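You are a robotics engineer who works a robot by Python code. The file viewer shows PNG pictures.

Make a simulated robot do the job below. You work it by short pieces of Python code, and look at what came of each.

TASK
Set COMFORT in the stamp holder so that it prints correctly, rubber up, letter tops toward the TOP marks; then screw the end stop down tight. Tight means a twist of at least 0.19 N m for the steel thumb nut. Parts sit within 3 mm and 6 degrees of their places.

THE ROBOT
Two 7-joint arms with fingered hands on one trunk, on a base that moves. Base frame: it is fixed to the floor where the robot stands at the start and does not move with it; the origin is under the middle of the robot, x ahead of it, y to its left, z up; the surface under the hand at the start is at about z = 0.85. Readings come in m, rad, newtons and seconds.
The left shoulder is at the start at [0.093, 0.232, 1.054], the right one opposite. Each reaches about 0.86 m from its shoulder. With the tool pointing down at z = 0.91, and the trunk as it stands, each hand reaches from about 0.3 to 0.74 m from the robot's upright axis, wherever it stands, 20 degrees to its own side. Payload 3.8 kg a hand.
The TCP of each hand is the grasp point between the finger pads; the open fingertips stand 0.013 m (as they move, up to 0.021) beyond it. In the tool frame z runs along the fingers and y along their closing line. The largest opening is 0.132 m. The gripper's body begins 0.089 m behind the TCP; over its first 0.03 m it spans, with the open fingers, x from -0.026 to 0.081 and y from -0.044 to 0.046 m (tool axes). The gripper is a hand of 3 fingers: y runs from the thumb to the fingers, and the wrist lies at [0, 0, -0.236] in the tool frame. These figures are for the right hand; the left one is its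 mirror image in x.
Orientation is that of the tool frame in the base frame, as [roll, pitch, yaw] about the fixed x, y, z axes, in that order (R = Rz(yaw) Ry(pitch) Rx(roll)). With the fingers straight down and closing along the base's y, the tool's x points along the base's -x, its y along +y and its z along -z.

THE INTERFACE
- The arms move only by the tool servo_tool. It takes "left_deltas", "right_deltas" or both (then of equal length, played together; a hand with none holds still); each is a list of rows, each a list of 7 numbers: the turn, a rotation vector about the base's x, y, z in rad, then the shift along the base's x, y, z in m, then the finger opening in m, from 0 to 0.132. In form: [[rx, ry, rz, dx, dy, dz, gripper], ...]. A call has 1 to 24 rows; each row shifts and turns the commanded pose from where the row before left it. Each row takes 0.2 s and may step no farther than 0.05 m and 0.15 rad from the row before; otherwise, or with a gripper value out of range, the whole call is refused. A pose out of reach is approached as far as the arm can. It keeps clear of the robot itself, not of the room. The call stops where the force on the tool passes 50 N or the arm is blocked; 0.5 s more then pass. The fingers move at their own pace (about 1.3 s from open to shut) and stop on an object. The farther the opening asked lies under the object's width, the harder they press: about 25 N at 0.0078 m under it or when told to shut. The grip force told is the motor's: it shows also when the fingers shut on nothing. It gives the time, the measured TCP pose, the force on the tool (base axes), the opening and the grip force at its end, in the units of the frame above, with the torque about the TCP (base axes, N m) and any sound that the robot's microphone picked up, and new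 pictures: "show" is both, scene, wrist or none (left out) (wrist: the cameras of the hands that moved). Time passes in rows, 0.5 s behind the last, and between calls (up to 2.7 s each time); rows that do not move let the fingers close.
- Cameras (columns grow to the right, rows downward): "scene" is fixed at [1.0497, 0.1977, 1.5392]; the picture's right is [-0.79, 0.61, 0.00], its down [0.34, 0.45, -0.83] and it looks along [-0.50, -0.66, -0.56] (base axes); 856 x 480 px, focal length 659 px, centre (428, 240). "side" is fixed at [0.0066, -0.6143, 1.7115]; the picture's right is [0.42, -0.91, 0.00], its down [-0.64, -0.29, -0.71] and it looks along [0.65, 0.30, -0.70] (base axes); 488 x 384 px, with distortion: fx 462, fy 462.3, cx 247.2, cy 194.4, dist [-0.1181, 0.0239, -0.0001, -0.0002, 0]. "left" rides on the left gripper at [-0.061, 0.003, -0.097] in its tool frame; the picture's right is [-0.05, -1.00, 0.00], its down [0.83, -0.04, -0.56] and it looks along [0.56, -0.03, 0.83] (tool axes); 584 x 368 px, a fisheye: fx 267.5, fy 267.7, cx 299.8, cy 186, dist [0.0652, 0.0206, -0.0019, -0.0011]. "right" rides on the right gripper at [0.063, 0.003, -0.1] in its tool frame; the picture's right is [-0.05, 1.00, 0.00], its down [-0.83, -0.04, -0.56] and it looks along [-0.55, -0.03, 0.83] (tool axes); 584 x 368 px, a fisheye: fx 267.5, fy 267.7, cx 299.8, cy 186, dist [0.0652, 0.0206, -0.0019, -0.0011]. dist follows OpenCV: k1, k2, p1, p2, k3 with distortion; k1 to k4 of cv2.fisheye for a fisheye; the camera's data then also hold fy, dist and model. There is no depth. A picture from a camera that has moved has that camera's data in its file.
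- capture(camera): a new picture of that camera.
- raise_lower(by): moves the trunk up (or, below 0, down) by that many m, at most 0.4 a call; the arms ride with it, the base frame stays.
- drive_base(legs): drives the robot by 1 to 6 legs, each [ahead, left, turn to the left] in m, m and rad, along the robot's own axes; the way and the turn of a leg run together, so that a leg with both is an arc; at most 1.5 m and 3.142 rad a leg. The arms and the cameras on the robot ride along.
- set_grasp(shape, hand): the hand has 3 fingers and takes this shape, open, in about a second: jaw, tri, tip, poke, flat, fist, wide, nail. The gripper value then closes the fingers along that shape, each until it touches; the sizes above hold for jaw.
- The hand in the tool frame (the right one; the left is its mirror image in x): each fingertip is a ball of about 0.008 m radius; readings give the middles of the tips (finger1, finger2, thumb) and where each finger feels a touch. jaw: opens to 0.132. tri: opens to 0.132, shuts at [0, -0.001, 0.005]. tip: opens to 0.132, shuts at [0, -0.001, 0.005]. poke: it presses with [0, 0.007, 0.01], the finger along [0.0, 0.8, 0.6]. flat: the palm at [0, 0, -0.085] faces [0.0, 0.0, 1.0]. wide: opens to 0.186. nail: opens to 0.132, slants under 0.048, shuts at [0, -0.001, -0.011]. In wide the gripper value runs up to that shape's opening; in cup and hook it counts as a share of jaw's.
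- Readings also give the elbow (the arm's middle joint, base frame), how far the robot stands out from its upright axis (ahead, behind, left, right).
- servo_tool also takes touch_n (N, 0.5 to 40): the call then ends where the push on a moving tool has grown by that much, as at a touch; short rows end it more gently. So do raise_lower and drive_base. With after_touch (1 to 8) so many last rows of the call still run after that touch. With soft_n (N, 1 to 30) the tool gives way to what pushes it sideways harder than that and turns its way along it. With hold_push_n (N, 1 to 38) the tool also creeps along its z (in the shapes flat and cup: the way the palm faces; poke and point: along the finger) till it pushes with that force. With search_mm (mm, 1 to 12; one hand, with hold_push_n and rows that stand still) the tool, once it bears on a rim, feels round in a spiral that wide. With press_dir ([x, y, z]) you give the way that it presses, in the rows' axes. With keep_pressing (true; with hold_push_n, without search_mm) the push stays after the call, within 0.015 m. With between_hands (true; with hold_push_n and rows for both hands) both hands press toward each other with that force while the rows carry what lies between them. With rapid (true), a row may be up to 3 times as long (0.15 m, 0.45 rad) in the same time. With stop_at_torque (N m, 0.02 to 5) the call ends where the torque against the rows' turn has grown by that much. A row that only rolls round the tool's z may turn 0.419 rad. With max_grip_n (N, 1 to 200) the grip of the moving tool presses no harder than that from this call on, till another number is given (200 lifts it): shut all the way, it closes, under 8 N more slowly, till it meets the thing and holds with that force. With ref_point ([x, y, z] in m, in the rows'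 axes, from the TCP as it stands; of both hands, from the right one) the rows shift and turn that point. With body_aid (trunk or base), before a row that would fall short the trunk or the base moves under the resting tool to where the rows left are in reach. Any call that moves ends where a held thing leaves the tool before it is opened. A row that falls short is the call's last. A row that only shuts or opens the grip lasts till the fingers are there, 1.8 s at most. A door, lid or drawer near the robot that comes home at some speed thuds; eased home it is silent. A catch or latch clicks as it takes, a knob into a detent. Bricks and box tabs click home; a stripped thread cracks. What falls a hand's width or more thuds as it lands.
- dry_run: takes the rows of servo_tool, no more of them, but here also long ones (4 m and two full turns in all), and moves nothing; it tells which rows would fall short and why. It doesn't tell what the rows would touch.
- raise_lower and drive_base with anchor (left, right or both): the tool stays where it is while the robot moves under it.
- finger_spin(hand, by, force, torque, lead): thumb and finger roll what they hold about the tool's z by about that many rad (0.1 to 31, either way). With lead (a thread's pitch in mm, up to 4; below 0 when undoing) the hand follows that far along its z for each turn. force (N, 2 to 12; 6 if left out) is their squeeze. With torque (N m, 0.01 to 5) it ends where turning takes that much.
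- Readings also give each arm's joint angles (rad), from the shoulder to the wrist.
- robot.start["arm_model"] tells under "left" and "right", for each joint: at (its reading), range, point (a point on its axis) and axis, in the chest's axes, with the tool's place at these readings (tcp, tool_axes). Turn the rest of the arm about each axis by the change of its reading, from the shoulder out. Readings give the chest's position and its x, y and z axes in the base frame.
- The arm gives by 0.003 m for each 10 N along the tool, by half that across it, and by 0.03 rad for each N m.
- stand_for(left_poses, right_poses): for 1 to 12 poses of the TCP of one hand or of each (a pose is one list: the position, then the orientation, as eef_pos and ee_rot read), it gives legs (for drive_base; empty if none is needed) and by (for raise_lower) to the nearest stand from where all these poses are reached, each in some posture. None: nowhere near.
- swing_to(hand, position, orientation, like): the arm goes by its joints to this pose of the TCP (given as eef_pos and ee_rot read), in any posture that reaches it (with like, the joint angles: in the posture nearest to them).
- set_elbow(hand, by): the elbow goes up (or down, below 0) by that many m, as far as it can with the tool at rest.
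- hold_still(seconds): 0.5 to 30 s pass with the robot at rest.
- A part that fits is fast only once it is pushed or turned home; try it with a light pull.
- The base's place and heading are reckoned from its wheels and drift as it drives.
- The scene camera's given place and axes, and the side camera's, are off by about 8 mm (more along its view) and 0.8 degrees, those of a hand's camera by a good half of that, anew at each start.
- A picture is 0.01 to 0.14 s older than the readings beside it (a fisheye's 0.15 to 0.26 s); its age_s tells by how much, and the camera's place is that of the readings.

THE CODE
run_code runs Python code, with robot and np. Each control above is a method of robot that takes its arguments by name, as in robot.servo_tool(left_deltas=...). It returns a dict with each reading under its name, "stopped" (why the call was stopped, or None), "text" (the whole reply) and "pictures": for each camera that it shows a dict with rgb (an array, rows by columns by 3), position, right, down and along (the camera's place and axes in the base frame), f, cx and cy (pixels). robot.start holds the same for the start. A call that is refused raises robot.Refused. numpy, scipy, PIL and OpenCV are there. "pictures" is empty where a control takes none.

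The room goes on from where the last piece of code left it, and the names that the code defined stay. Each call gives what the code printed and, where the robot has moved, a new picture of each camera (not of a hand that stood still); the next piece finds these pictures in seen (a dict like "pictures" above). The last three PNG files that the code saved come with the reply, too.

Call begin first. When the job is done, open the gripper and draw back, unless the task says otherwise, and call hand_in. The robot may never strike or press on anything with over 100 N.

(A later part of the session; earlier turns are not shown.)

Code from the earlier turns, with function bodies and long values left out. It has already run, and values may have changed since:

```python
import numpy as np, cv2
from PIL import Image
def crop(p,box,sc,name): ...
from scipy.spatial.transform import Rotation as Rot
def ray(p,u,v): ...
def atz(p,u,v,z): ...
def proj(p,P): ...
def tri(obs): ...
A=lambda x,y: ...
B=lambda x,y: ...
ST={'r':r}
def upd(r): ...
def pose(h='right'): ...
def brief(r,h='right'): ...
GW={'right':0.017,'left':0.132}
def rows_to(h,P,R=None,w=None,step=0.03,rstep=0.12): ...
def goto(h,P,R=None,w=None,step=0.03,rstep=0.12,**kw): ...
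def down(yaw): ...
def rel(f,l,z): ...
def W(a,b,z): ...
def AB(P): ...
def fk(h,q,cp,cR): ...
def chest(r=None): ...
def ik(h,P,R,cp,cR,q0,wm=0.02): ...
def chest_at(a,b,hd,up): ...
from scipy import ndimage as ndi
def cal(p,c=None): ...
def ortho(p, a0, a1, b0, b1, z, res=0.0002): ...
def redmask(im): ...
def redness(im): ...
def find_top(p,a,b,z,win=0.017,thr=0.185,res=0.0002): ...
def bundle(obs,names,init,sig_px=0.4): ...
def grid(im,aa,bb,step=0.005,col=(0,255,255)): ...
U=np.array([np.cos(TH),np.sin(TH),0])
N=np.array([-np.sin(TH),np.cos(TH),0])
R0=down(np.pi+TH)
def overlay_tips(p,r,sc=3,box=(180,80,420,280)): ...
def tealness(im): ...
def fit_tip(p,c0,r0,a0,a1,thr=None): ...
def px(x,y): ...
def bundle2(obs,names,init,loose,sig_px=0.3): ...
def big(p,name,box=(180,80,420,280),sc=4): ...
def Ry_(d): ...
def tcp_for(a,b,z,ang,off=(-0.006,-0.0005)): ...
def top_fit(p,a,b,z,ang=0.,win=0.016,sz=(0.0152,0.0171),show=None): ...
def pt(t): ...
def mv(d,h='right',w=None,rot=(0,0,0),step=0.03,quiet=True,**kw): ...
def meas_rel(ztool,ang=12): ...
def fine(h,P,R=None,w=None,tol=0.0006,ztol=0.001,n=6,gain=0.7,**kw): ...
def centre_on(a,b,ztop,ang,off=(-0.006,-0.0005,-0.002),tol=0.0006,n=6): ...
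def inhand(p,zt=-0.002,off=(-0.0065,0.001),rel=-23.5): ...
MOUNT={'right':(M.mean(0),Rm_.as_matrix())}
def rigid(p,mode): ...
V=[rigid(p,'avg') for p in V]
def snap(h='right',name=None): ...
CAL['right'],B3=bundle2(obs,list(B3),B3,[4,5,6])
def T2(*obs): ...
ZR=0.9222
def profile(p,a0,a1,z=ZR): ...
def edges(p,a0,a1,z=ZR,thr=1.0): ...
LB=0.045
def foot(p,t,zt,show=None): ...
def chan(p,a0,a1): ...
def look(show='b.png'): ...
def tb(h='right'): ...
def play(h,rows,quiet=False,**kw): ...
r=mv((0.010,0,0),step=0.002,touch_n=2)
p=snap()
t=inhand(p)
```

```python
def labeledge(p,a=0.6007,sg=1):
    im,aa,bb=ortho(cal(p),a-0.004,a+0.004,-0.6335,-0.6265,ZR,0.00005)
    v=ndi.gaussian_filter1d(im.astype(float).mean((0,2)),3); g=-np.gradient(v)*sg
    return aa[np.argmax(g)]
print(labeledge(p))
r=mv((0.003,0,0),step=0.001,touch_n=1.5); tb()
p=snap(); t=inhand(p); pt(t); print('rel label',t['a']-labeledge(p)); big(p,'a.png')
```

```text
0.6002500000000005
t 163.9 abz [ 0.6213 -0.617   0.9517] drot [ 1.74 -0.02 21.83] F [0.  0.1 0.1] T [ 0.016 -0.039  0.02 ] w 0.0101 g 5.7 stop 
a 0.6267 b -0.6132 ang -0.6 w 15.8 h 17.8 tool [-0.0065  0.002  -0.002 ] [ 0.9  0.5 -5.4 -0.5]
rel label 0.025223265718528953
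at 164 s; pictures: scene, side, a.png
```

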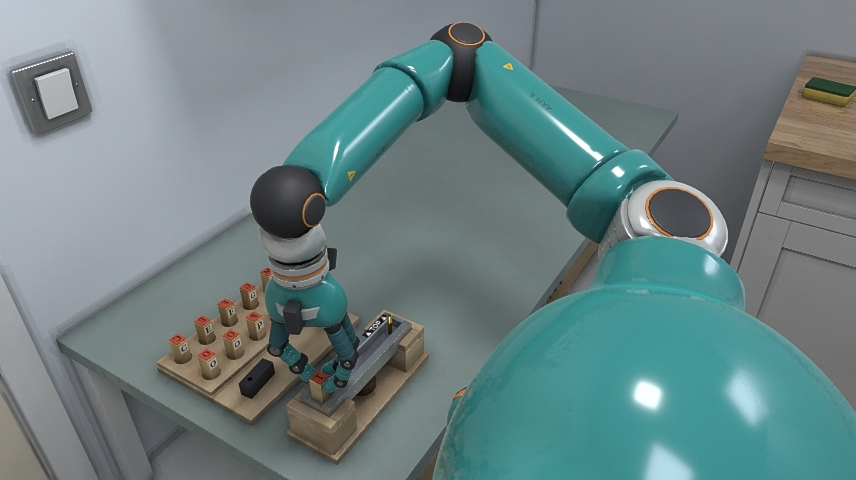

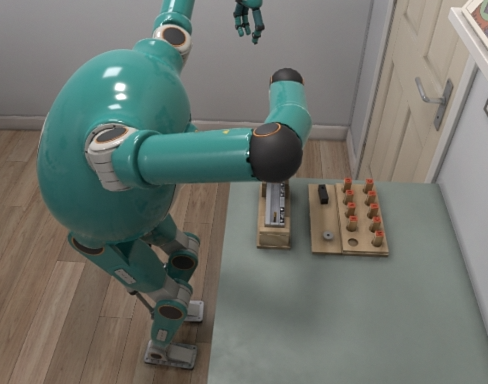

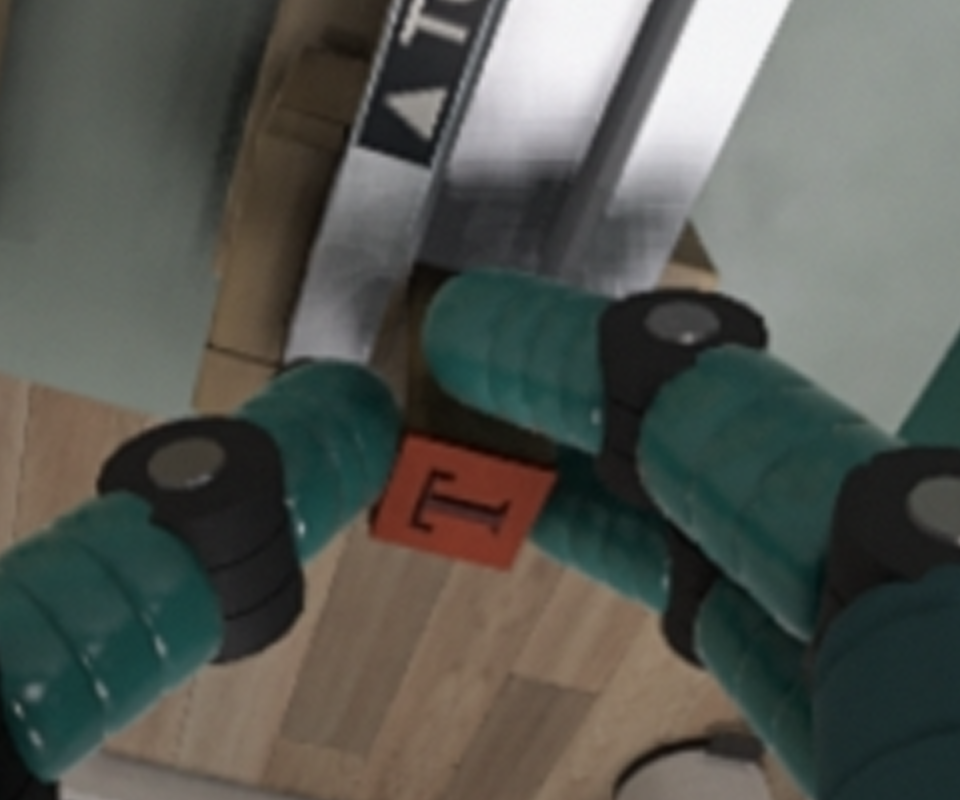

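```python
r=mv((0.001,0,0),step=0.001,touch_n=1.5); tb()
p=snap(); t=inhand(p); pt(t); print('rel label',t['a']-labeledge(p)); a1=big(p,None,(260,130,340,235),6)
r=mv((0,0,-0.005),step=0.001,touch_n=1.2); tb()
p=snap(); t=inhand(p); pt(t); print('rel label',t['a']-labeledge(p)); a2=big(p,None,(260,130,340,235),6)
r=play('right',[[0,0,0,0,0,0,0.034]],quiet=True); tb()
p=snap(); a3=big(p,None,(260,130,340,235),6)
Image.fromarray(np.hstack([a1,a2,a3])).save('a.png')
r=mv((0,0,0.035),step=0.01); tb()
goto('right',W(0.66,-0.613,0.99),R0,0.06,quiet=True); tb()
p=snap(); t=top_fit(p,0.626,-0.6135,0.952); pt(t); print(labeledge(p))
Image.fromarray(np.vstack([grid(*ortho(cal(p),0.58,0.66,-0.640,-0.587,z,0.0001)) for z in (ZR,0.952)])).save('b.png')
crop(robot.capture(camera='scene')['pictures']['scene'],(270,330,390,440),7,'c.png')
```

```text
t 165.0 abz [ 0.6224 -0.6178  0.9518] drot [ 1.74 -0.02 21.83] F [-1.   0.3 -0.7] T [-0.009  0.004 -0.02 ] w 0.0101 g 6.5 stop 
a 0.6276 b -0.6134 ang -0.7 w 15.4 h 17.7 tool [-0.0064  0.002  -0.002 ] [ 0.7  0.3 -6.  -0.4]
rel label 0.026227783732180376
t 166.9 abz [ 0.6226 -0.6178  0.9501] drot [ 1.74 -0.02 21.83] F [-0.  -0.1  0.6] T [ 0.012  0.028 -0.01 ] w 0.0101 g 6.4 stop stopped in row 4 (right hand): the force on the tool changed by as much as 
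a 0.6276 b -0.6139 ang -0.6 w 15.1 h 17.8 tool [-0.0065  0.002  -0.002 ] [ 0.6  0.4 -6.2 -0.3]
rel label 0.026632086665695498
t 168.6 abz [ 0.6228 -0.6178  0.9499] drot [ 1.74 -0.02 21.83] F [-0.   0.2 -0.3] T [ 0.001 -0.022 -0.01 ] w 0.034 g 0.1 stop 
t 170.3 abz [ 0.623  -0.6193  0.9846] drot [ 1.74 -0.02 21.83] F [ 0.5  0.1 -0.4] T [0.026 0.011 0.   ] w 0.0346 g 0.0 stop 
t 171.6 abz [ 0.6594 -0.6121  0.9885] drot [ 0.21 -0.46 -0.12] F [-0.5  0.5  0. ] T [-0.045 -0.003 -0.02 ] w 0.0595 g 0.1 stop 
a 0.6246 b -0.6143 ang -1.3 w 15.0 h 16.8 tool [ 0.0346 -0.0026  0.0365] [ 0.7 -1.  -0.7  0.9]
0.6012500000000004
at 172 s; pictures: scene, right, side, a.png, b.png, c.png
```

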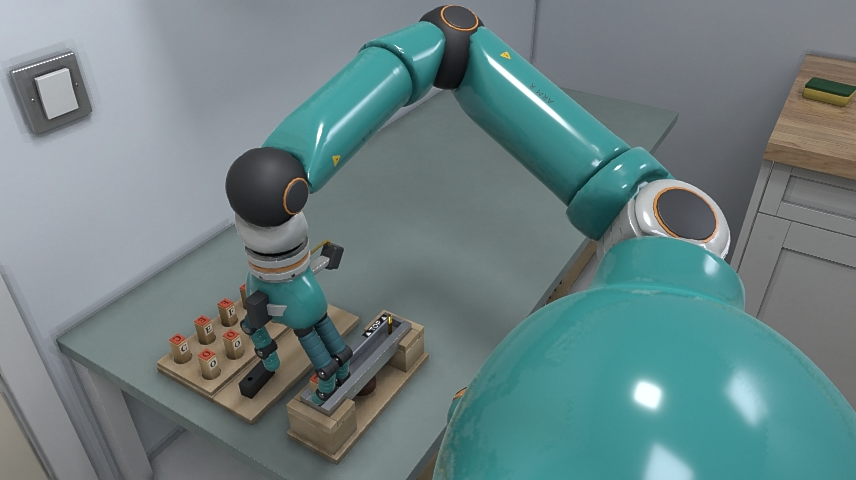

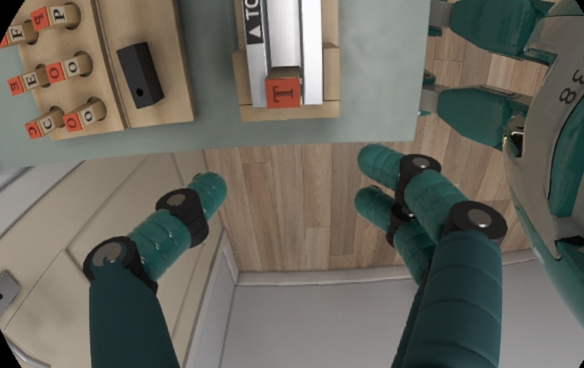

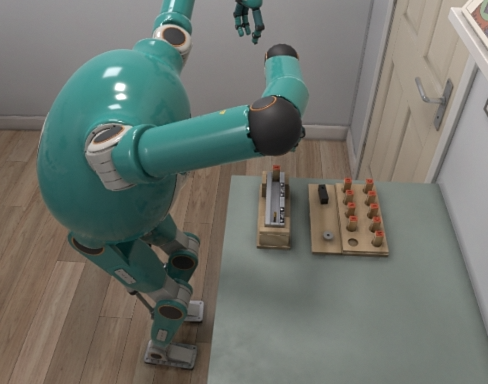

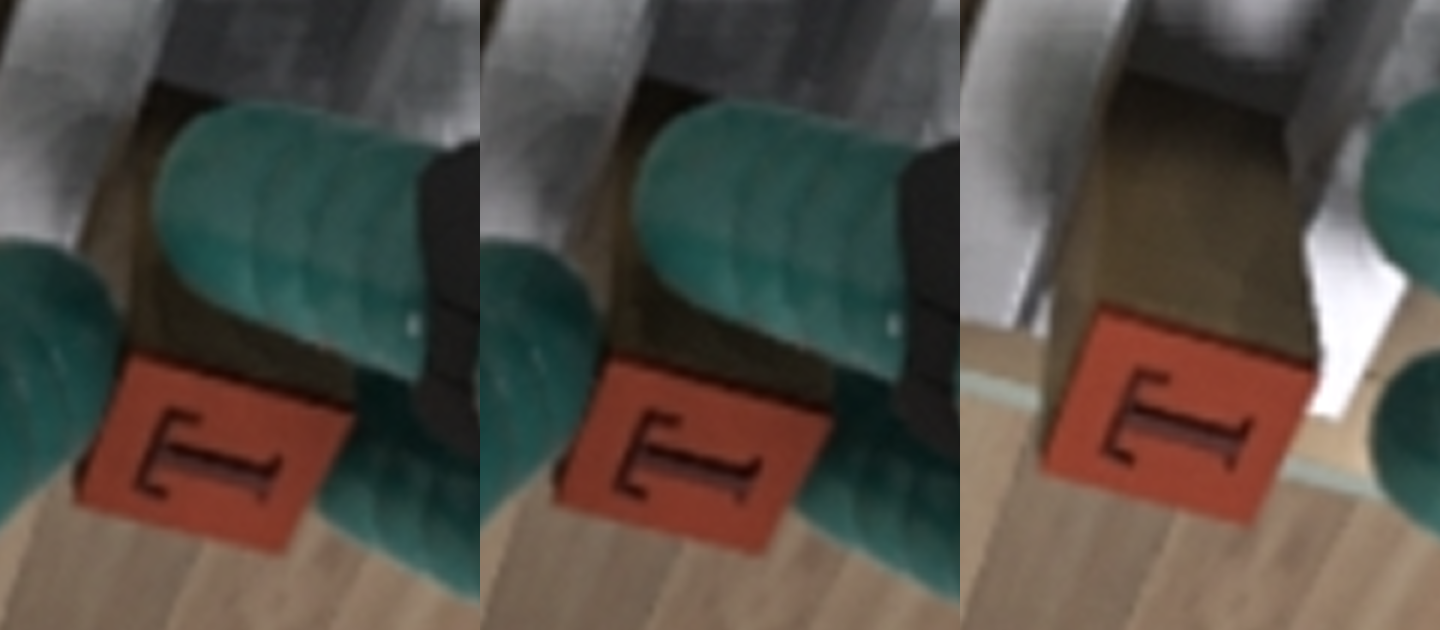

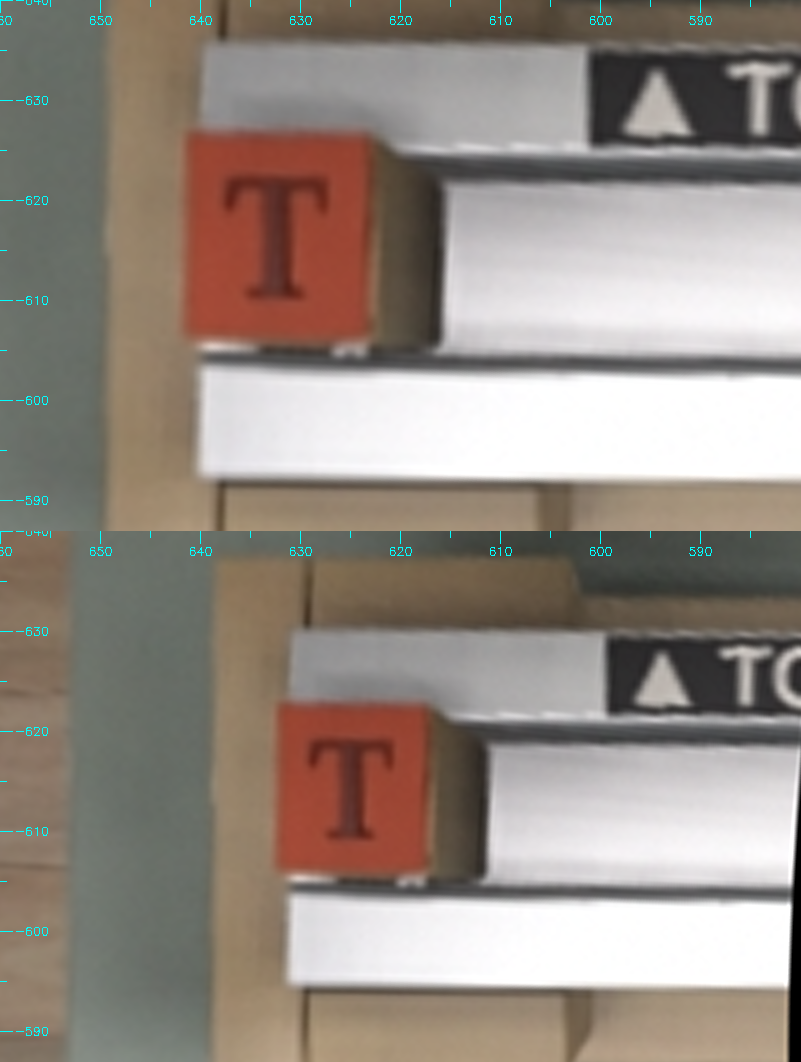

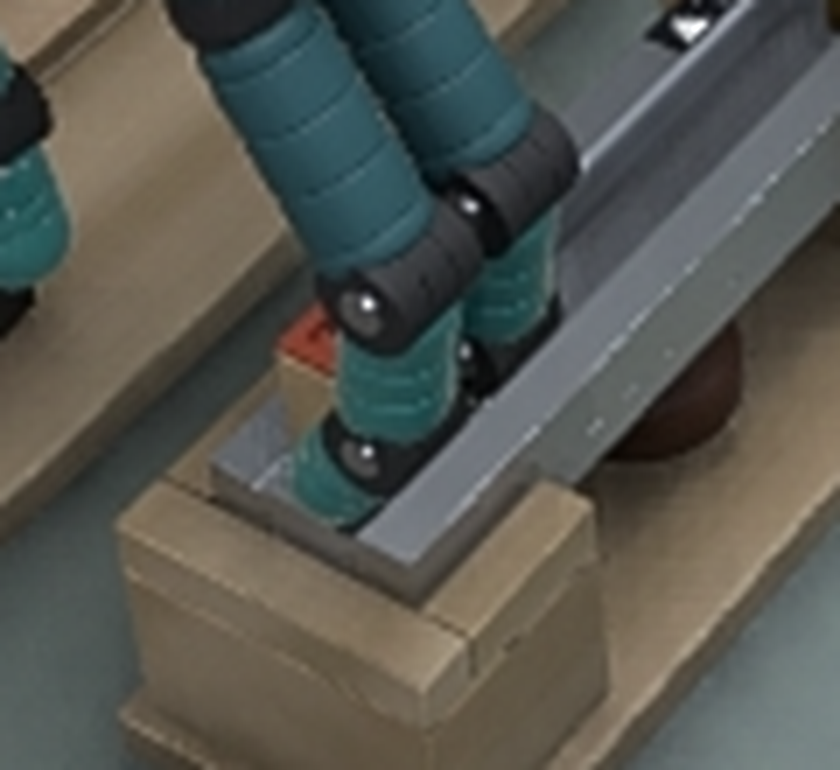

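```python
goto('right',W(0.704,-0.613,0.975),R0,0.06,quiet=True); tb()
p=snap(); t=top_fit(p,0.626,-0.6135,0.952); pt(t); print('cam',AB(cal(p)['position']))
i1=grid(*ortho(cal(p),0.61,0.66,-0.640,-0.587,ZR,0.0001))
goto('right',W(0.735,-0.613,0.975),R0,0.06,quiet=True); tb()
p=snap(); print('cam',AB(cal(p)['position']))
i2=grid(*ortho(cal(p),0.61,0.66,-0.640,-0.587,ZR,0.0001))
Image.fromarray(np.hstack([i1,i2])).save('b.png')
crop(robot.capture(camera='scene')['pictures']['scene'],(270,330,390,440),7,'c.png')
```

```text
t 172.9 abz [ 0.703  -0.6139  0.9759] drot [0.03 0.11 0.05] F [ 0.4 -1.1  0.4] T [ 0.042 -0.029 -0.03 ] w 0.0596 g 0.0 stop 
a 0.6285 b -0.6148 ang -1.6 w 11.7 h 16.0 tool [ 0.0747 -0.0009  0.0245] [-1.2  0.  14.3 -2.8]
cam [ 0.6365 -0.6066  1.073 ]
t 174.2 abz [ 0.7375 -0.6112  0.9752] drot [-0.03  0.11  0.05] F [-0.3 -0.9 -0.4] T [0.022 0.001 0.03 ] w 0.0596 g 0.0 stop 
cam [ 0.6705 -0.6047  1.0716]
at 175 s; pictures: scene, right, side, b.png, c.png
```

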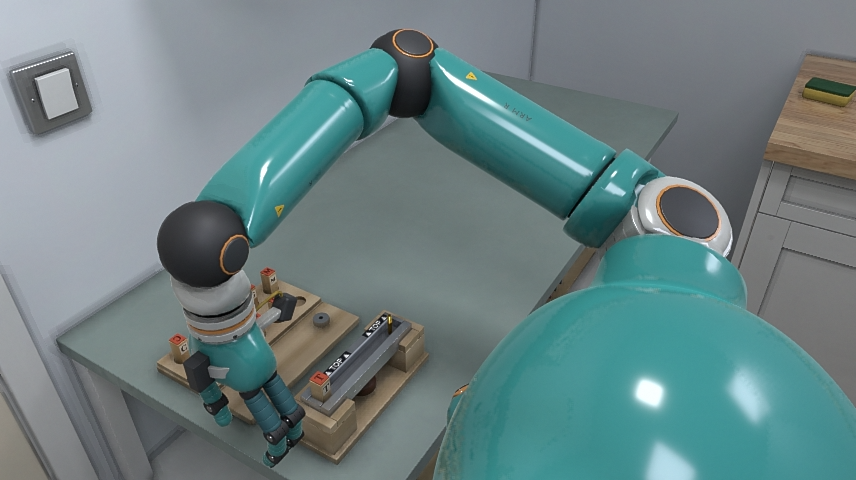

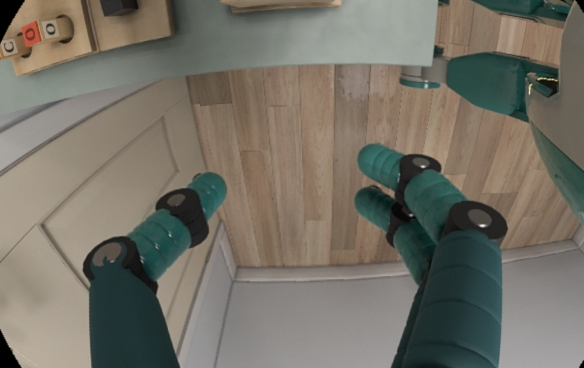

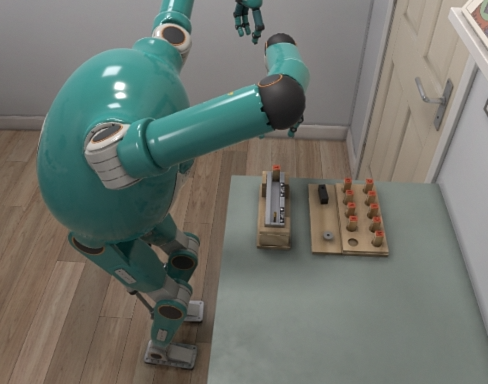

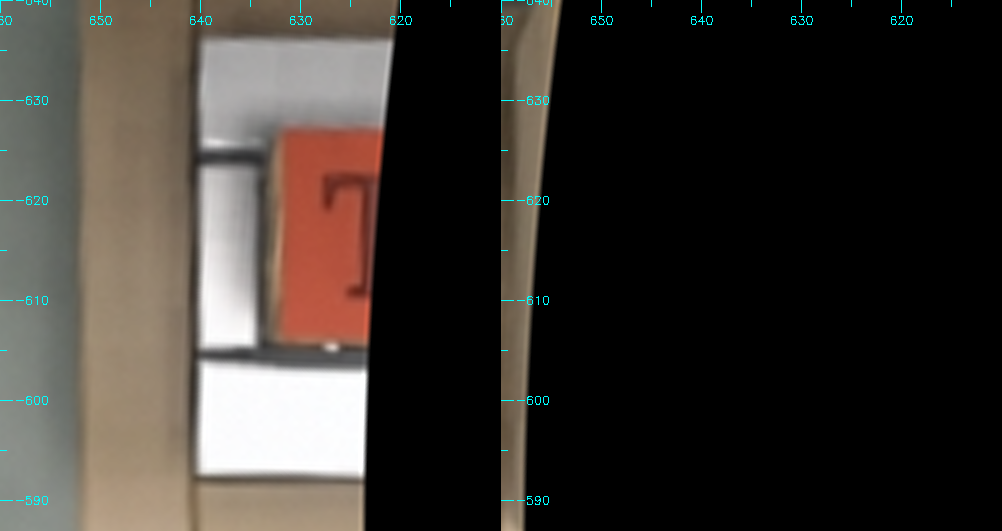

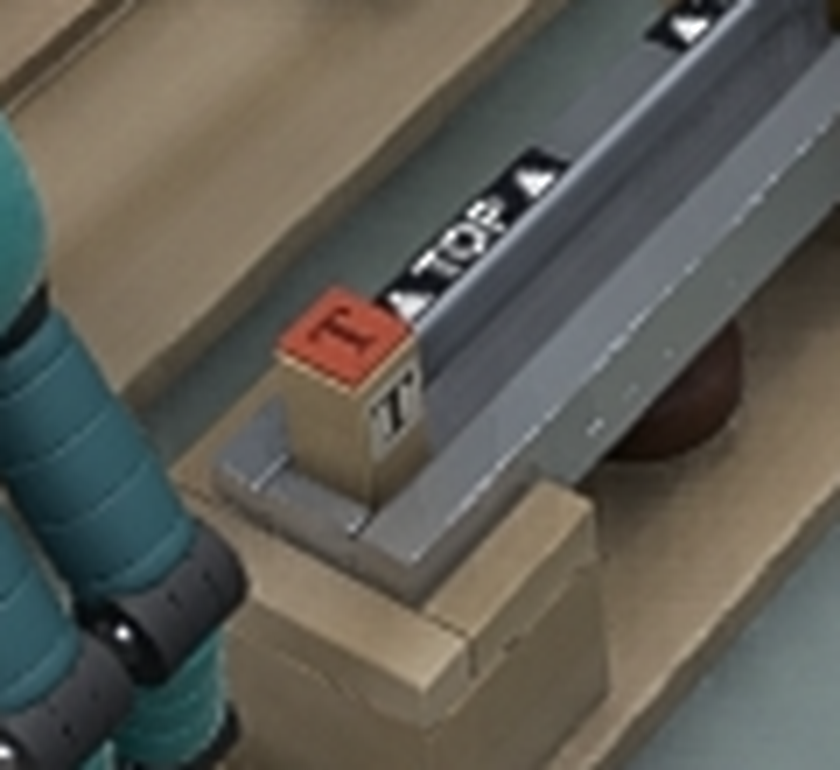

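```python
PH=22.0; OFF=(-0.0064,0.0015)
def pick_prep(k):
    a,b,z=B3[k]
    p0=AB(pose()[0])
    if p0[2]<0.99: goto('right',W(p0[0],p0[1],0.995),None,quiet=True)
    P,R=tcp_for(a,b,0.903,0,OFF)
    goto('right',P+[0,0,0.092],R,0.034,quiet=True)
    goto('right',P+[0,0,0.026],R,0.034,step=0.02,quiet=True)
    p=snap(); t=top_fit(p,a,b,z); pt(t)
    assert abs(t['a']-a)<0.004 and abs(t['b']-b)<0.004 and abs(t['ang'])<5
    e=t['tool']-np.array([*OFF,-0.002])
    r=goto('right',pose()[0]+p['R'].apply(e),None,step=0.005,touch_n=4,quiet=True); tb()
    assert not r['stopped']
    return centre_on(a,b,z,0,off=(*OFF,-0.002),tol=0.0007)
def grip_lift():
    r=play('right',[[0,0,0,0,0,0,0.0]],max_grip_n=6,quiet=True)
    upd(robot.hold_still(seconds=1.0)); p=snap(); t=inhand(p); pt(t); print('rel',t['rel'],ST['r'].get('right_touch')); tb()
    i1=big(p,None,(240,120,360,250),4)
    tc=ST['r'].get('right_touch')
    if not(tc and tc[1] is not None and tc[2] is not None and abs(t['rel']+22)<6):
        Image.fromarray(i1).save('a.png'); raise RuntimeError('odd grip')
    mv((0,0,0.02),step=0.005); mv((0,0,0.075),step=0.02); tb()
    p=snap(); t=inhand(p); pt(t); print('rel',t['rel'],ST['r'].get('right_touch'))
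    Image.fromarray(np.hstack([i1,big(p,None,(240,120,360,250),4)])).save('a.png')
    return t
pick_prep('R'); t=grip_lift()
```

```text
a 0.5052 b -0.8011 ang -0.4 w 15.7 h 17.1 tool [-0.0096  0.0021  0.0252] [-0.5  0.5  0.3 -0.5]
t 181.0 abz [ 0.5023 -0.804   0.9035] drot [-0.16  0.32 22.11] F [-0.   0.2  0.5] T [ 0.018 -0.008 -0.02 ] w 0.0351 g 0.1 stop 
a 0.5064 b -0.8004 ang -0.3 w 16.3 h 17.2 tool [-0.0068  0.0013 -0.0016] [ 5.4 -0.6  0.5 -0.6]
a 0.5062 b -0.8004 ang -1.4 w 16.3 h 17.6 tool [-0.0065  0.0013 -0.002 ] [ 6.   1.2 -7.6 -0.9]
rel -23.391512163726652 [None, [-0.0092, 0.0094, 0.0054], [-0.0028, -0.0072, 0.003]]
t 187.3 abz [ 0.5006 -0.8037  0.9044] drot [-0.11  0.39 22.05] F [ 0.   0.6 -0.1] T [ 0.015 -0.017 -0.04 ] w 0.0112 g 5.6 stop 
t 189.6 abz [ 0.5021 -0.8032  1.0004] drot [-0.11  0.39 22.05] F [ 0.1  0.2 -0.2] T [-0.022 -0.001 -0.01 ] w 0.0112 g 6.0 stop 
a 0.5073 b -0.7988 ang -1.2 w 15.9 h 17.9 tool [-0.0061  0.0018 -0.002 ] [ 0.3  1.9 -2.3 -0.3]
rel -23.305163815340958 [None, [-0.0095, 0.0102, 0.0054], [-0.0031, -0.0067, 0.003]]
at 190 s; pictures: scene, right, side, a.png
```

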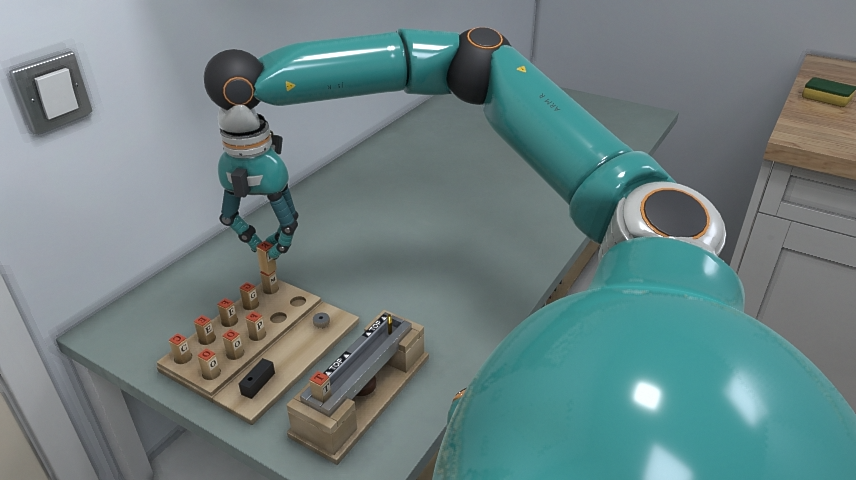

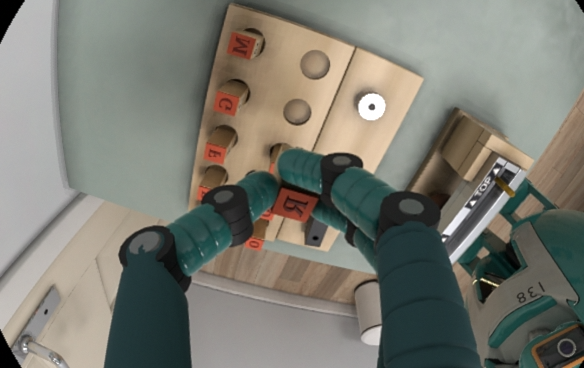

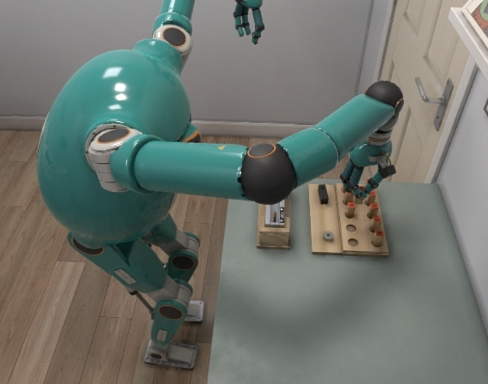

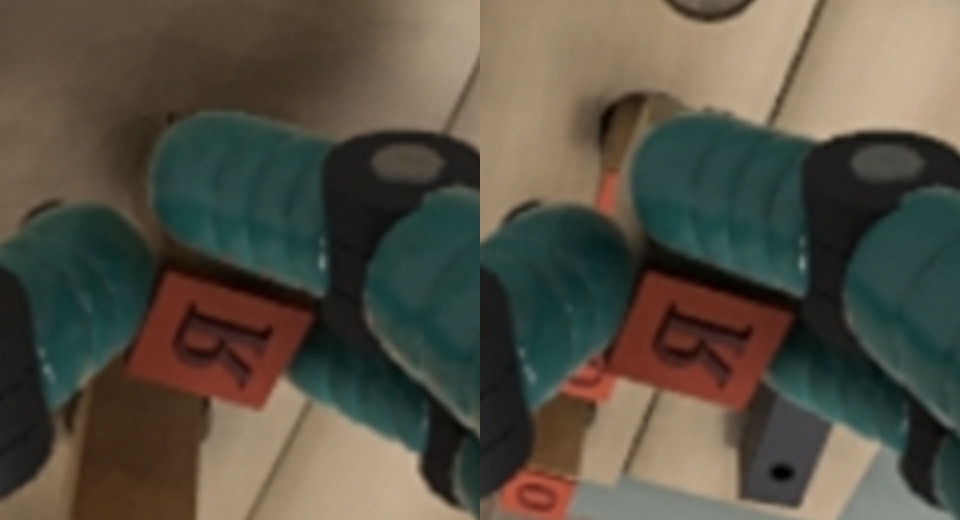

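```python
def carry(a,t,z=0.972,pitch=-4):
    off=t['tool'][:2]; R=Rot.from_rotvec(N*np.radians(pitch))*Ry_(-t['rel'])
    P=W(a,-0.6136,z+0.002)-R.apply([off[0],off[1],-0.002])
    goto('right',np.r_[P[:2],1.003],R,step=0.025,quiet=True)
    fine('right',P,R,step=0.01,n=2); tb()
carry(0.593,t)
p,t,ft,c=look(); big(p,'a.png');
crop(robot.capture(camera='scene')['pictures']['scene'],(280,320,400,430),7,'c.png')
```

```text
t 194.0 abz [ 0.5878 -0.6174  0.9721] drot [-1.16 -3.71 22.96] F [-0.6 -0.2  0.5] T [ 0.002  0.032 -0.01 ] w 0.0115 g 6.0 stop 
top a 0.5949 b -0.6145 ang -2.8 | foot centre a 0.5976 b -0.6140 z 0.9280 | channel [-0.6142 -0.6136 -0.614 ] tool [-0.008   0.0001 -0.0019]
at 195 s; pictures: scene, right, side, b.png, a.png, c.png
```

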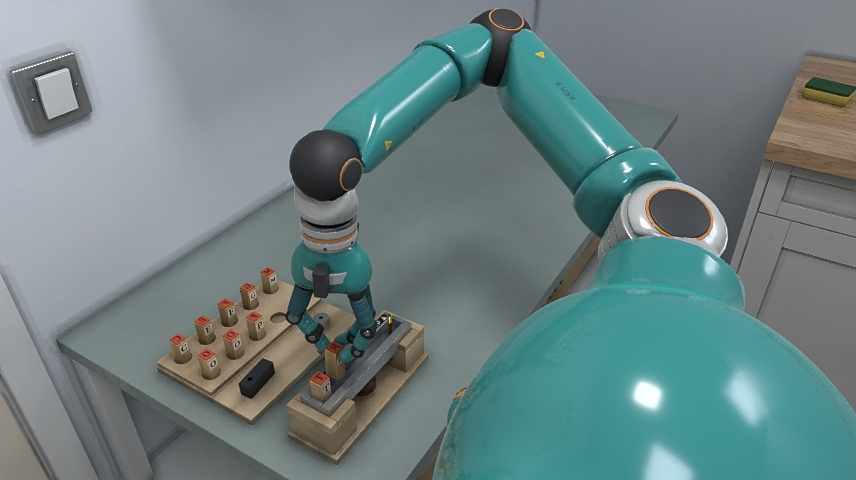

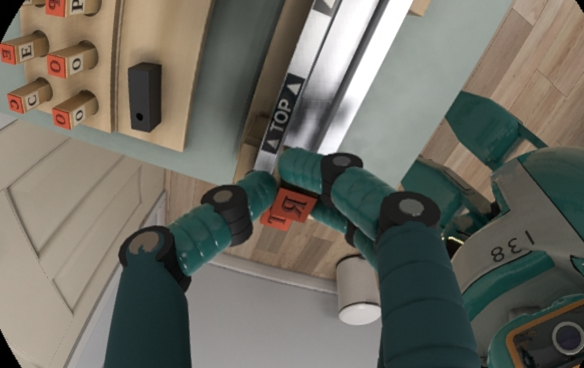

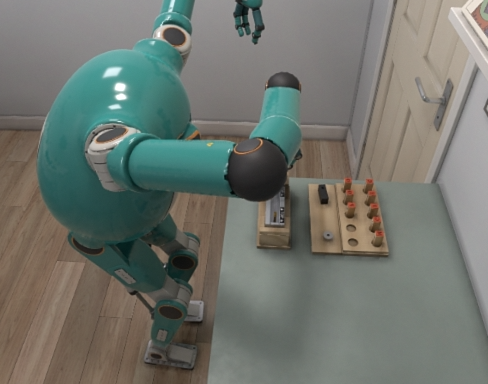

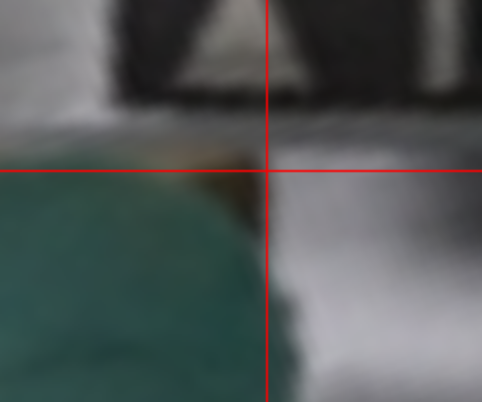

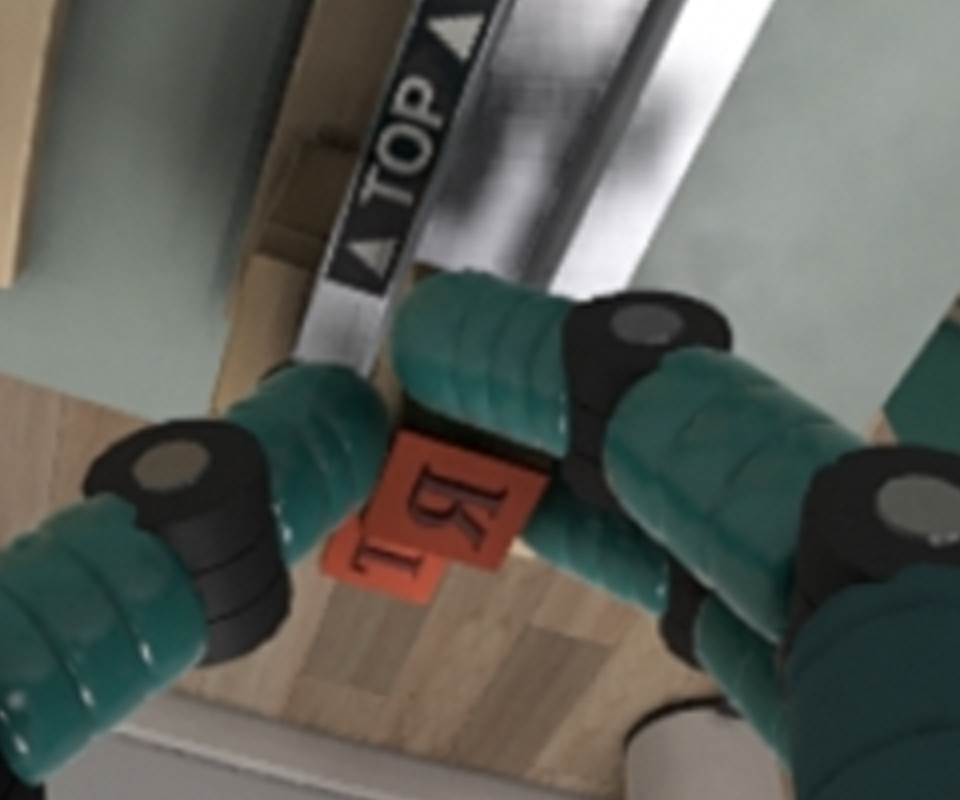

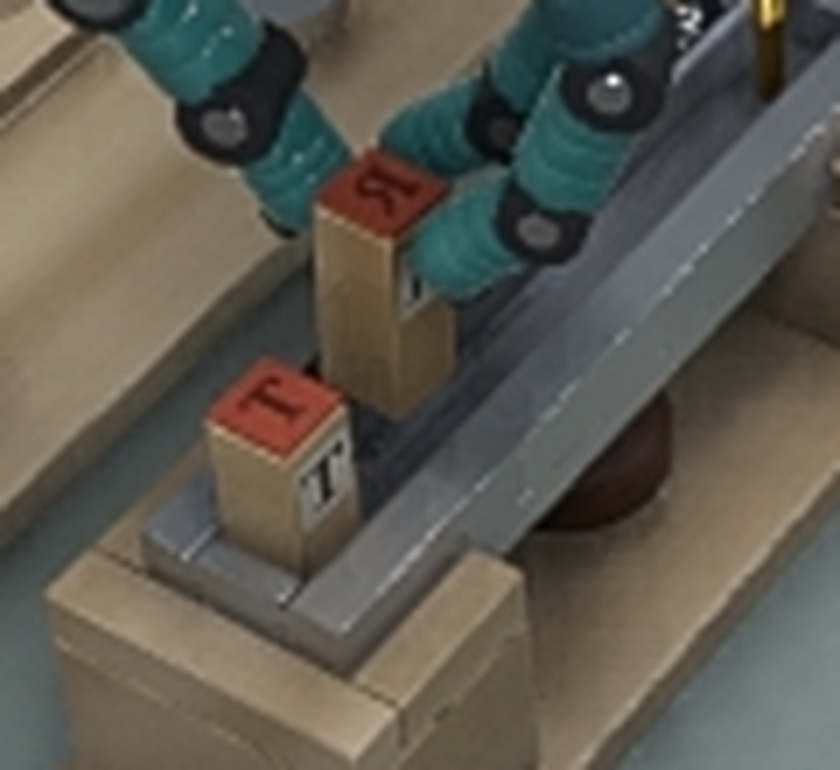

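```python
def tool_pic(p):
    mp,mR=MOUNT['right']; q=dict(p); R=Ry_(22); q['R']=R; q['tcp']=np.array([0,0,-0.002]); q['position']=q['tcp']+R.apply(mp)
    q['right'],q['down'],q['along']=(R.as_matrix()@mR).T; return q
REF={}
def set_ref(p):
    q=tool_pic(p); C=AB(q['tcp']+q['R'].apply([-0.0065,0.001,-0.002])); t=top_fit(q,C[0],C[1],0.,-1)
    im,aa,bb=ortho(cal(q),t['a']-0.012,t['a']+0.012,t['b']-0.012,t['b']+0.012,0.,0.0001)
    REF.update(t=t,im=im[:240,:240].astype(np.float32)[...,0])
    return t
def track(p):
    q=tool_pic(p); t=REF['t']
    im=ortho(cal(q),t['a']-0.012,t['a']+0.012,t['b']-0.012,t['b']+0.012,0.,0.0001)[0][:240,:240].astype(np.float32)[...,0]
    tpl=REF['im'][50:190,56:205]
    best=None
    for an in np.arange(-8,8.1,0.5):
        Mr=cv2.getRotationMatrix2D((120,120),-an,1); ir=cv2.warpAffine(im,Mr,(240,240),borderMode=cv2.BORDER_REPLICATE)
        m=cv2.matchTemplate(ir,tpl,cv2.TM_CCOEFF_NORMED); _,v,_,loc=cv2.minMaxLoc(m)
        if best is None or v>best[0]: best=(v,an,loc)
    v,an,loc=best; da=-(loc[0]-56)*1e-4; db=(loc[1]-50)*1e-4
    tool=q['R'].inv().apply(W(t['a']+da,t['b']+db,0.)-q['tcp']); rel=t['ang']+an-22
    C=AB(p['tcp']+p['R'].apply(tool))
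    ax=p['R'].apply(q['R'].inv().apply(W(np.cos(np.radians(rel+22)),np.sin(np.radians(rel+22)),0)))
    return dict(a=C[0],b=C[1],z=C[2],ang=np.degrees(np.arctan2(ax@N,ax@U)),rel=rel,tool=tool,score=v)
def foot(p,t,zt,show=None):
    q=cal(p); a0,b0=t['a']-0.006,t['b']-0.009
    im,aa,bb=ortho(q,a0-0.008,a0+0.016,b0-0.008,b0+0.012,zt-LB,0.0001)
    f=im.astype(float); br=ndi.gaussian_filter((f[...,0]-f[...,2])/(f[...,0]+f[...,2]+10),1.5)
    lum=ndi.gaussian_filter(f.mean(-1),1.5)
    m=br>0.11; m[:45]=False; m=ndi.binary_opening(m,iterations=3); ys,xs=np.nonzero(m)
    k=np.argmax(xs-ys); x0,y0=xs[k],ys[k]
    gy,gx=np.gradient(lum)
    ch=ndi.gaussian_filter(f[...,0]-f[...,2],1.5); gc=np.gradient(ch,axis=0)
    eb=np.median([y0-14+np.argmax(gc[max(y0-14,0):y0+10,x]) for x in range(x0-40,x0-10)])
    ea=np.median([x0-10+np.argmax(gx[y,x0-10:x0+16]) for y in range(y0+6,y0+20)])
    if show:
        g=im.copy(); cv2.line(g,(0,int(eb)),(300,int(eb)),(255,0,0),1); cv2.line(g,(int(ea),0),(int(ea),300),(255,0,0),1); Image.fromarray(cv2.resize(g,None,fx=2,fy=2)).save(show)
    return aa[0]-ea*1e-4,bb[0]+eb*1e-4
def look(show='b.png'):
    p=snap(); t=track(p); zt=t['z']
    fa,fb=foot(p,t,zt,show); c=chan(p,t['a']-0.035,t['a']-0.015)
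    print('top a %.4f b %.4f ang %.1f | foot centre a %.4f b %.4f z %.4f | channel'%(t['a'],t['b'],t['ang'],fa+0.008,fb+0.009,zt-LB),c,'tool',t['tool'],'score %.2f'%t['score'])
    return p,t,(fa+0.008,fb+0.009),np.median(c)
pt(set_ref(V[-2]))
p,t,ft,c=look()
```

```text
a 0.0051 b 0.0040 ang -1.4 w 16.0 h 17.9 tool [-0.0062  0.0018 -0.002 ] [ 0.3  2.1 -1.9  0.1]
top a 0.5930 b -0.6142 ang -1.4 | foot centre a 0.5974 b -0.6154 z 0.9285 | channel [-0.6141 -0.6136 -0.614 ] tool [-0.0064  0.0012 -0.002 ] score 0.98
at 195 s; pictures: scene, side, b.png
```

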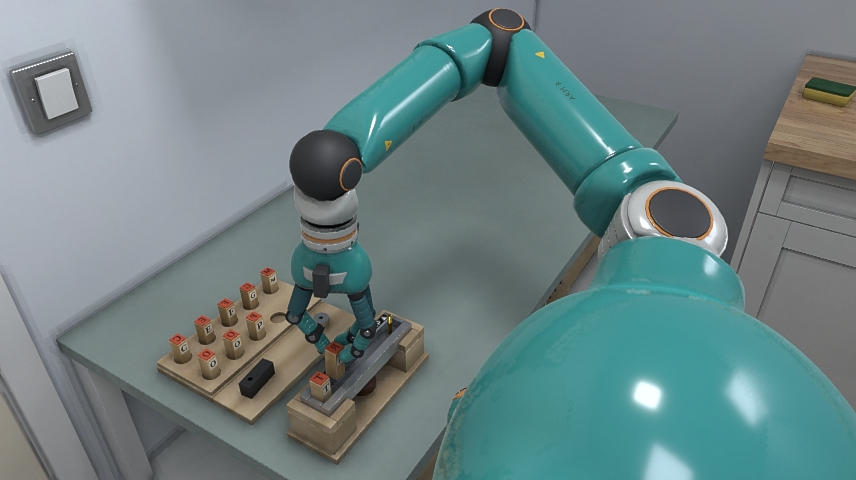

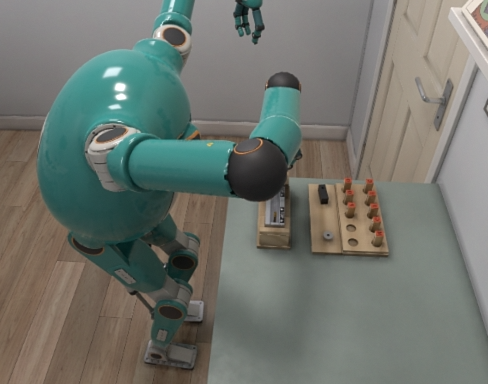

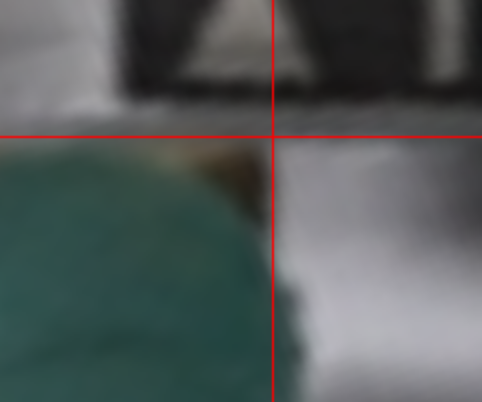

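```python
def align(n=4):
    for i in range(n):
        p,t,ft,c=look()
        fb=ft[1]+0.0002
        tilt=np.degrees((t['b']-fb)/LB); eb=c-fb
        if abs(eb)<0.0006 and abs(tilt)<1.3 and abs(t['ang'])<1.6: break
        if i==n-1: break
        assert abs(tilt)<6 and abs(eb)<0.005
        tl=0.8*tilt if abs(tilt)>0.8 else 0
        mv((0,0.85*(eb-np.radians(tl)*0.043),0),rot=(tl,0,-0.8*t['ang'] if abs(t['ang'])>1 else 0))
    return p,t,ft,c
p,t,ft,c=align()
r=mv((0,0,-0.026),step=0.00125,touch_n=2.0); tb()
p=snap(); t=track(p); print(t); big(p,'a.png');
```

```text
top a 0.5930 b -0.6142 ang -1.4 | foot centre a 0.5974 b -0.6154 z 0.9285 | channel [-0.6142 -0.6136 -0.614 ] tool [-0.0064  0.0012 -0.002 ] score 0.98
top a 0.5927 b -0.6136 ang -0.3 | foot centre a 0.5971 b -0.6135 z 0.9280 | channel [-0.6146 -0.6137 -0.614 ] tool [-0.0064  0.0012 -0.002 ] score 0.99
top a 0.5931 b -0.6147 ang -0.2 | foot centre a 0.5976 b -0.6147 z 0.9279 | channel [-0.6151 -0.6142 -0.6145] tool [-0.0064  0.0012 -0.002 ] score 0.99
t 202.2 abz [ 0.5874 -0.6185  0.9482] drot [ 0.44 -4.16 24.2 ] F [-1.2 -0.1  1. ] T [0.002 0.032 0.01 ] w 0.0103 g 5.8 stop stopped in row 20 (right hand): the force on the tool changed by as much as
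{'a': np.float64(0.5915875359392498), 'b': np.float64(-0.6137421084394822), 'z': np.float64(0.9510178559022033), 'ang': np.float64(-0.2778628771545156), 'rel': np.float64(-24.380471613702703), 'tool': array([-0.0064,  0.0017, -0.002 ]), 'score': 0.9902008175849915}
at 203 s; pictures: scene, right, side, b.png, a.png
```

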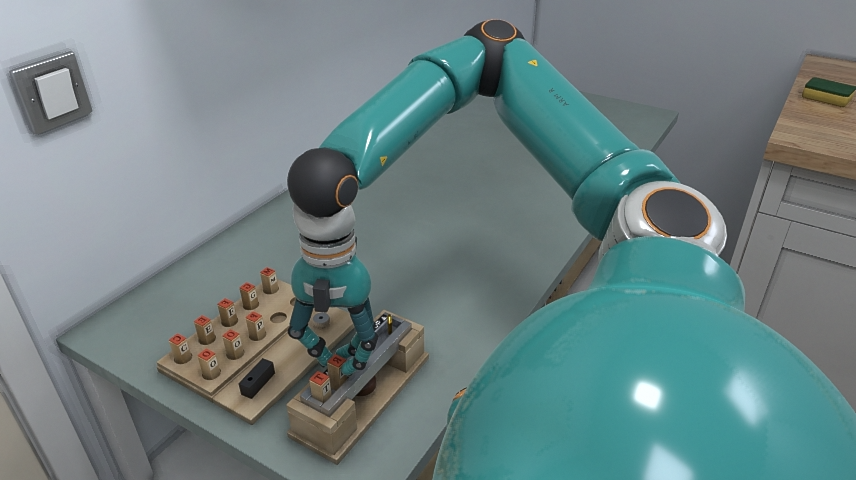

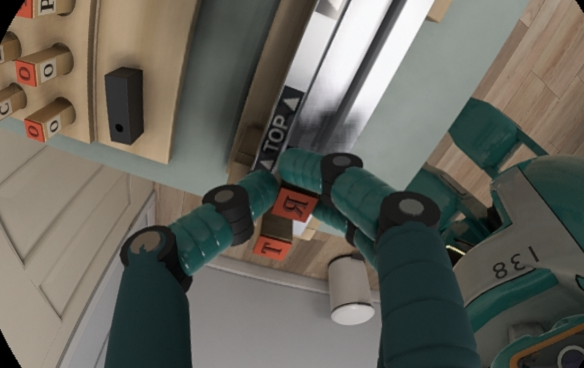

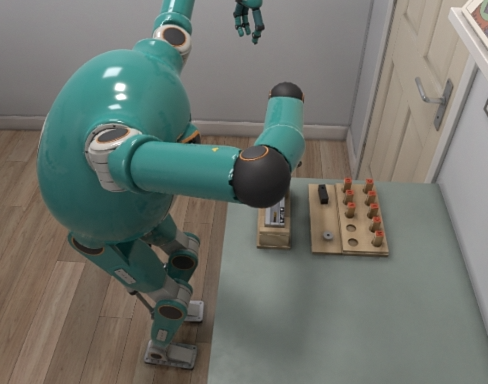

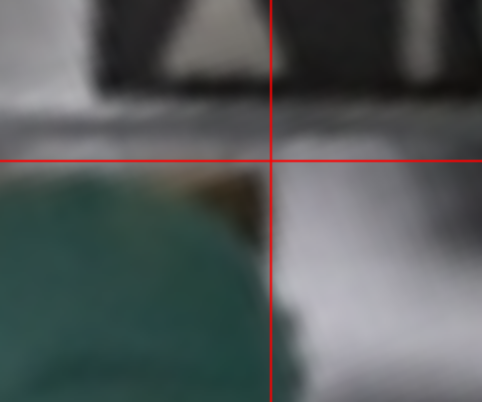

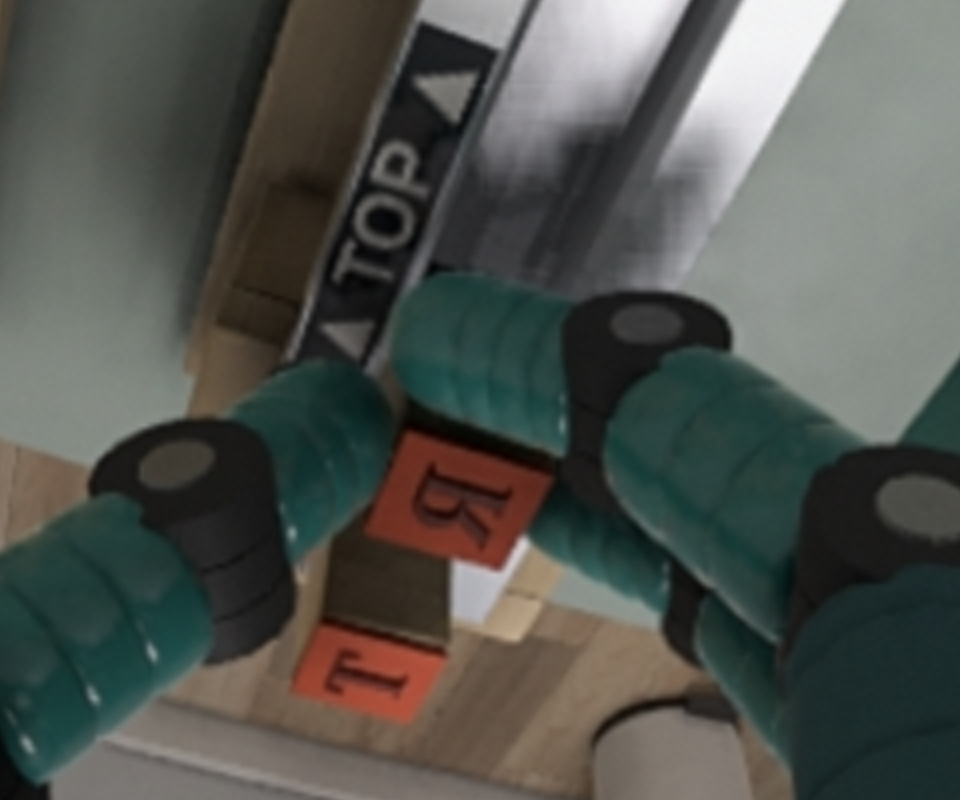

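```python
print('label edges',[(round(labeledge(V[i],0.6012,1),4),round(labeledge(V[i],0.552,-1),4),round(labeledge(V[i],0.5172,1),4),round(labeledge(V[i],0.468,-1),4)) for i in (9,12,14)])
def sview(box=(290,330,380,420),sc_=6):
    c=robot.capture(camera='scene')['pictures']['scene']
    return cv2.resize(c['rgb'][box[1]:box[3],box[0]:box[2]],None,fx=sc_,fy=sc_,interpolation=cv2.INTER_CUBIC)
LE=[(0.6012,1),(0.5520,-1),(0.5172,1),(0.4682,-1)]
def held_a():
    p=snap(); t=track(p)
    cands=[e for e in LE if 0.001<t['a']-e[0]<0.075] or [LE[-1]]
    e=cands[0] if t['a']-cands[0][0]>0.004 or len(cands)==1 else cands[1]
    d=labeledge(p,*e)-e[0]
    print('held top a %.4f (raw %.4f, label %.4f off %.4f) b %.4f z %.4f ang %.1f'%(t['a']-d,t['a'],e[0],d,t['b'],t['z'],t['ang']),t['tool'],'%.2f'%t['score'])
    return t['a']-(d if abs(d)<0.002 else 0),t,p
mv((0,0,0.0018)); ims=[sview()]
a_,t,p=held_a()
tgt=0.610-0.0007
mv((tgt-0.004-a_,0,0),step=0.002,touch_n=2); tb(); a_,t,p=held_a(); ims.append(sview())
mv((tgt-0.0012-a_,0,0),step=0.001,touch_n=2); tb(); a_,t,p=held_a(); ims.append(sview())
Image.fromarray(np.hstack(ims)).save('a.png'); big(p,'b.png');
```

```text
label edges [(np.float64(0.6018), np.float64(0.5521), np.float64(0.5178), np.float64(0.4681)), (np.float64(0.6002), np.float64(0.5507), np.float64(0.5166), np.float64(0.4669)), (np.float64(0.6001), np.float64(0.5505), np.float64(0.5164), np.float64(0.4671))]
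held top a 0.5924 (raw 0.5923, label 0.5520 off -0.0001) b -0.6139 z 0.9521 ang -0.3 [-0.0061  0.0019 -0.002 ] 0.99
t 205.3 abz [ 0.5991 -0.6181  0.9489] drot [ 0.44 -4.16 24.2 ] F [-0.4 -0.2  0.4] T [ 0.013  0.005 -0.01 ] w 0.0101 g 5.9 stop 
held top a 0.6054 (raw 0.6048, label 0.5520 off -0.0006) b -0.6138 z 0.9513 ang 0.2 [-0.0064  0.0017 -0.002 ] 0.98
t 206.7 abz [ 0.6018 -0.6184  0.9482] drot [ 0.44 -4.16 24.2 ] F [ 0.4 -0.3  0.6] T [-0.021 -0.024  0.02 ] w 0.0101 g 5.8 stop 
held top a 0.6076 (raw 0.6069, label 0.6012 off -0.0007) b -0.6142 z 0.9510 ang 0.3 [-0.0063  0.0018 -0.002 ] 0.99
at 207 s; pictures: scene, right, side, a.png, b.png
```

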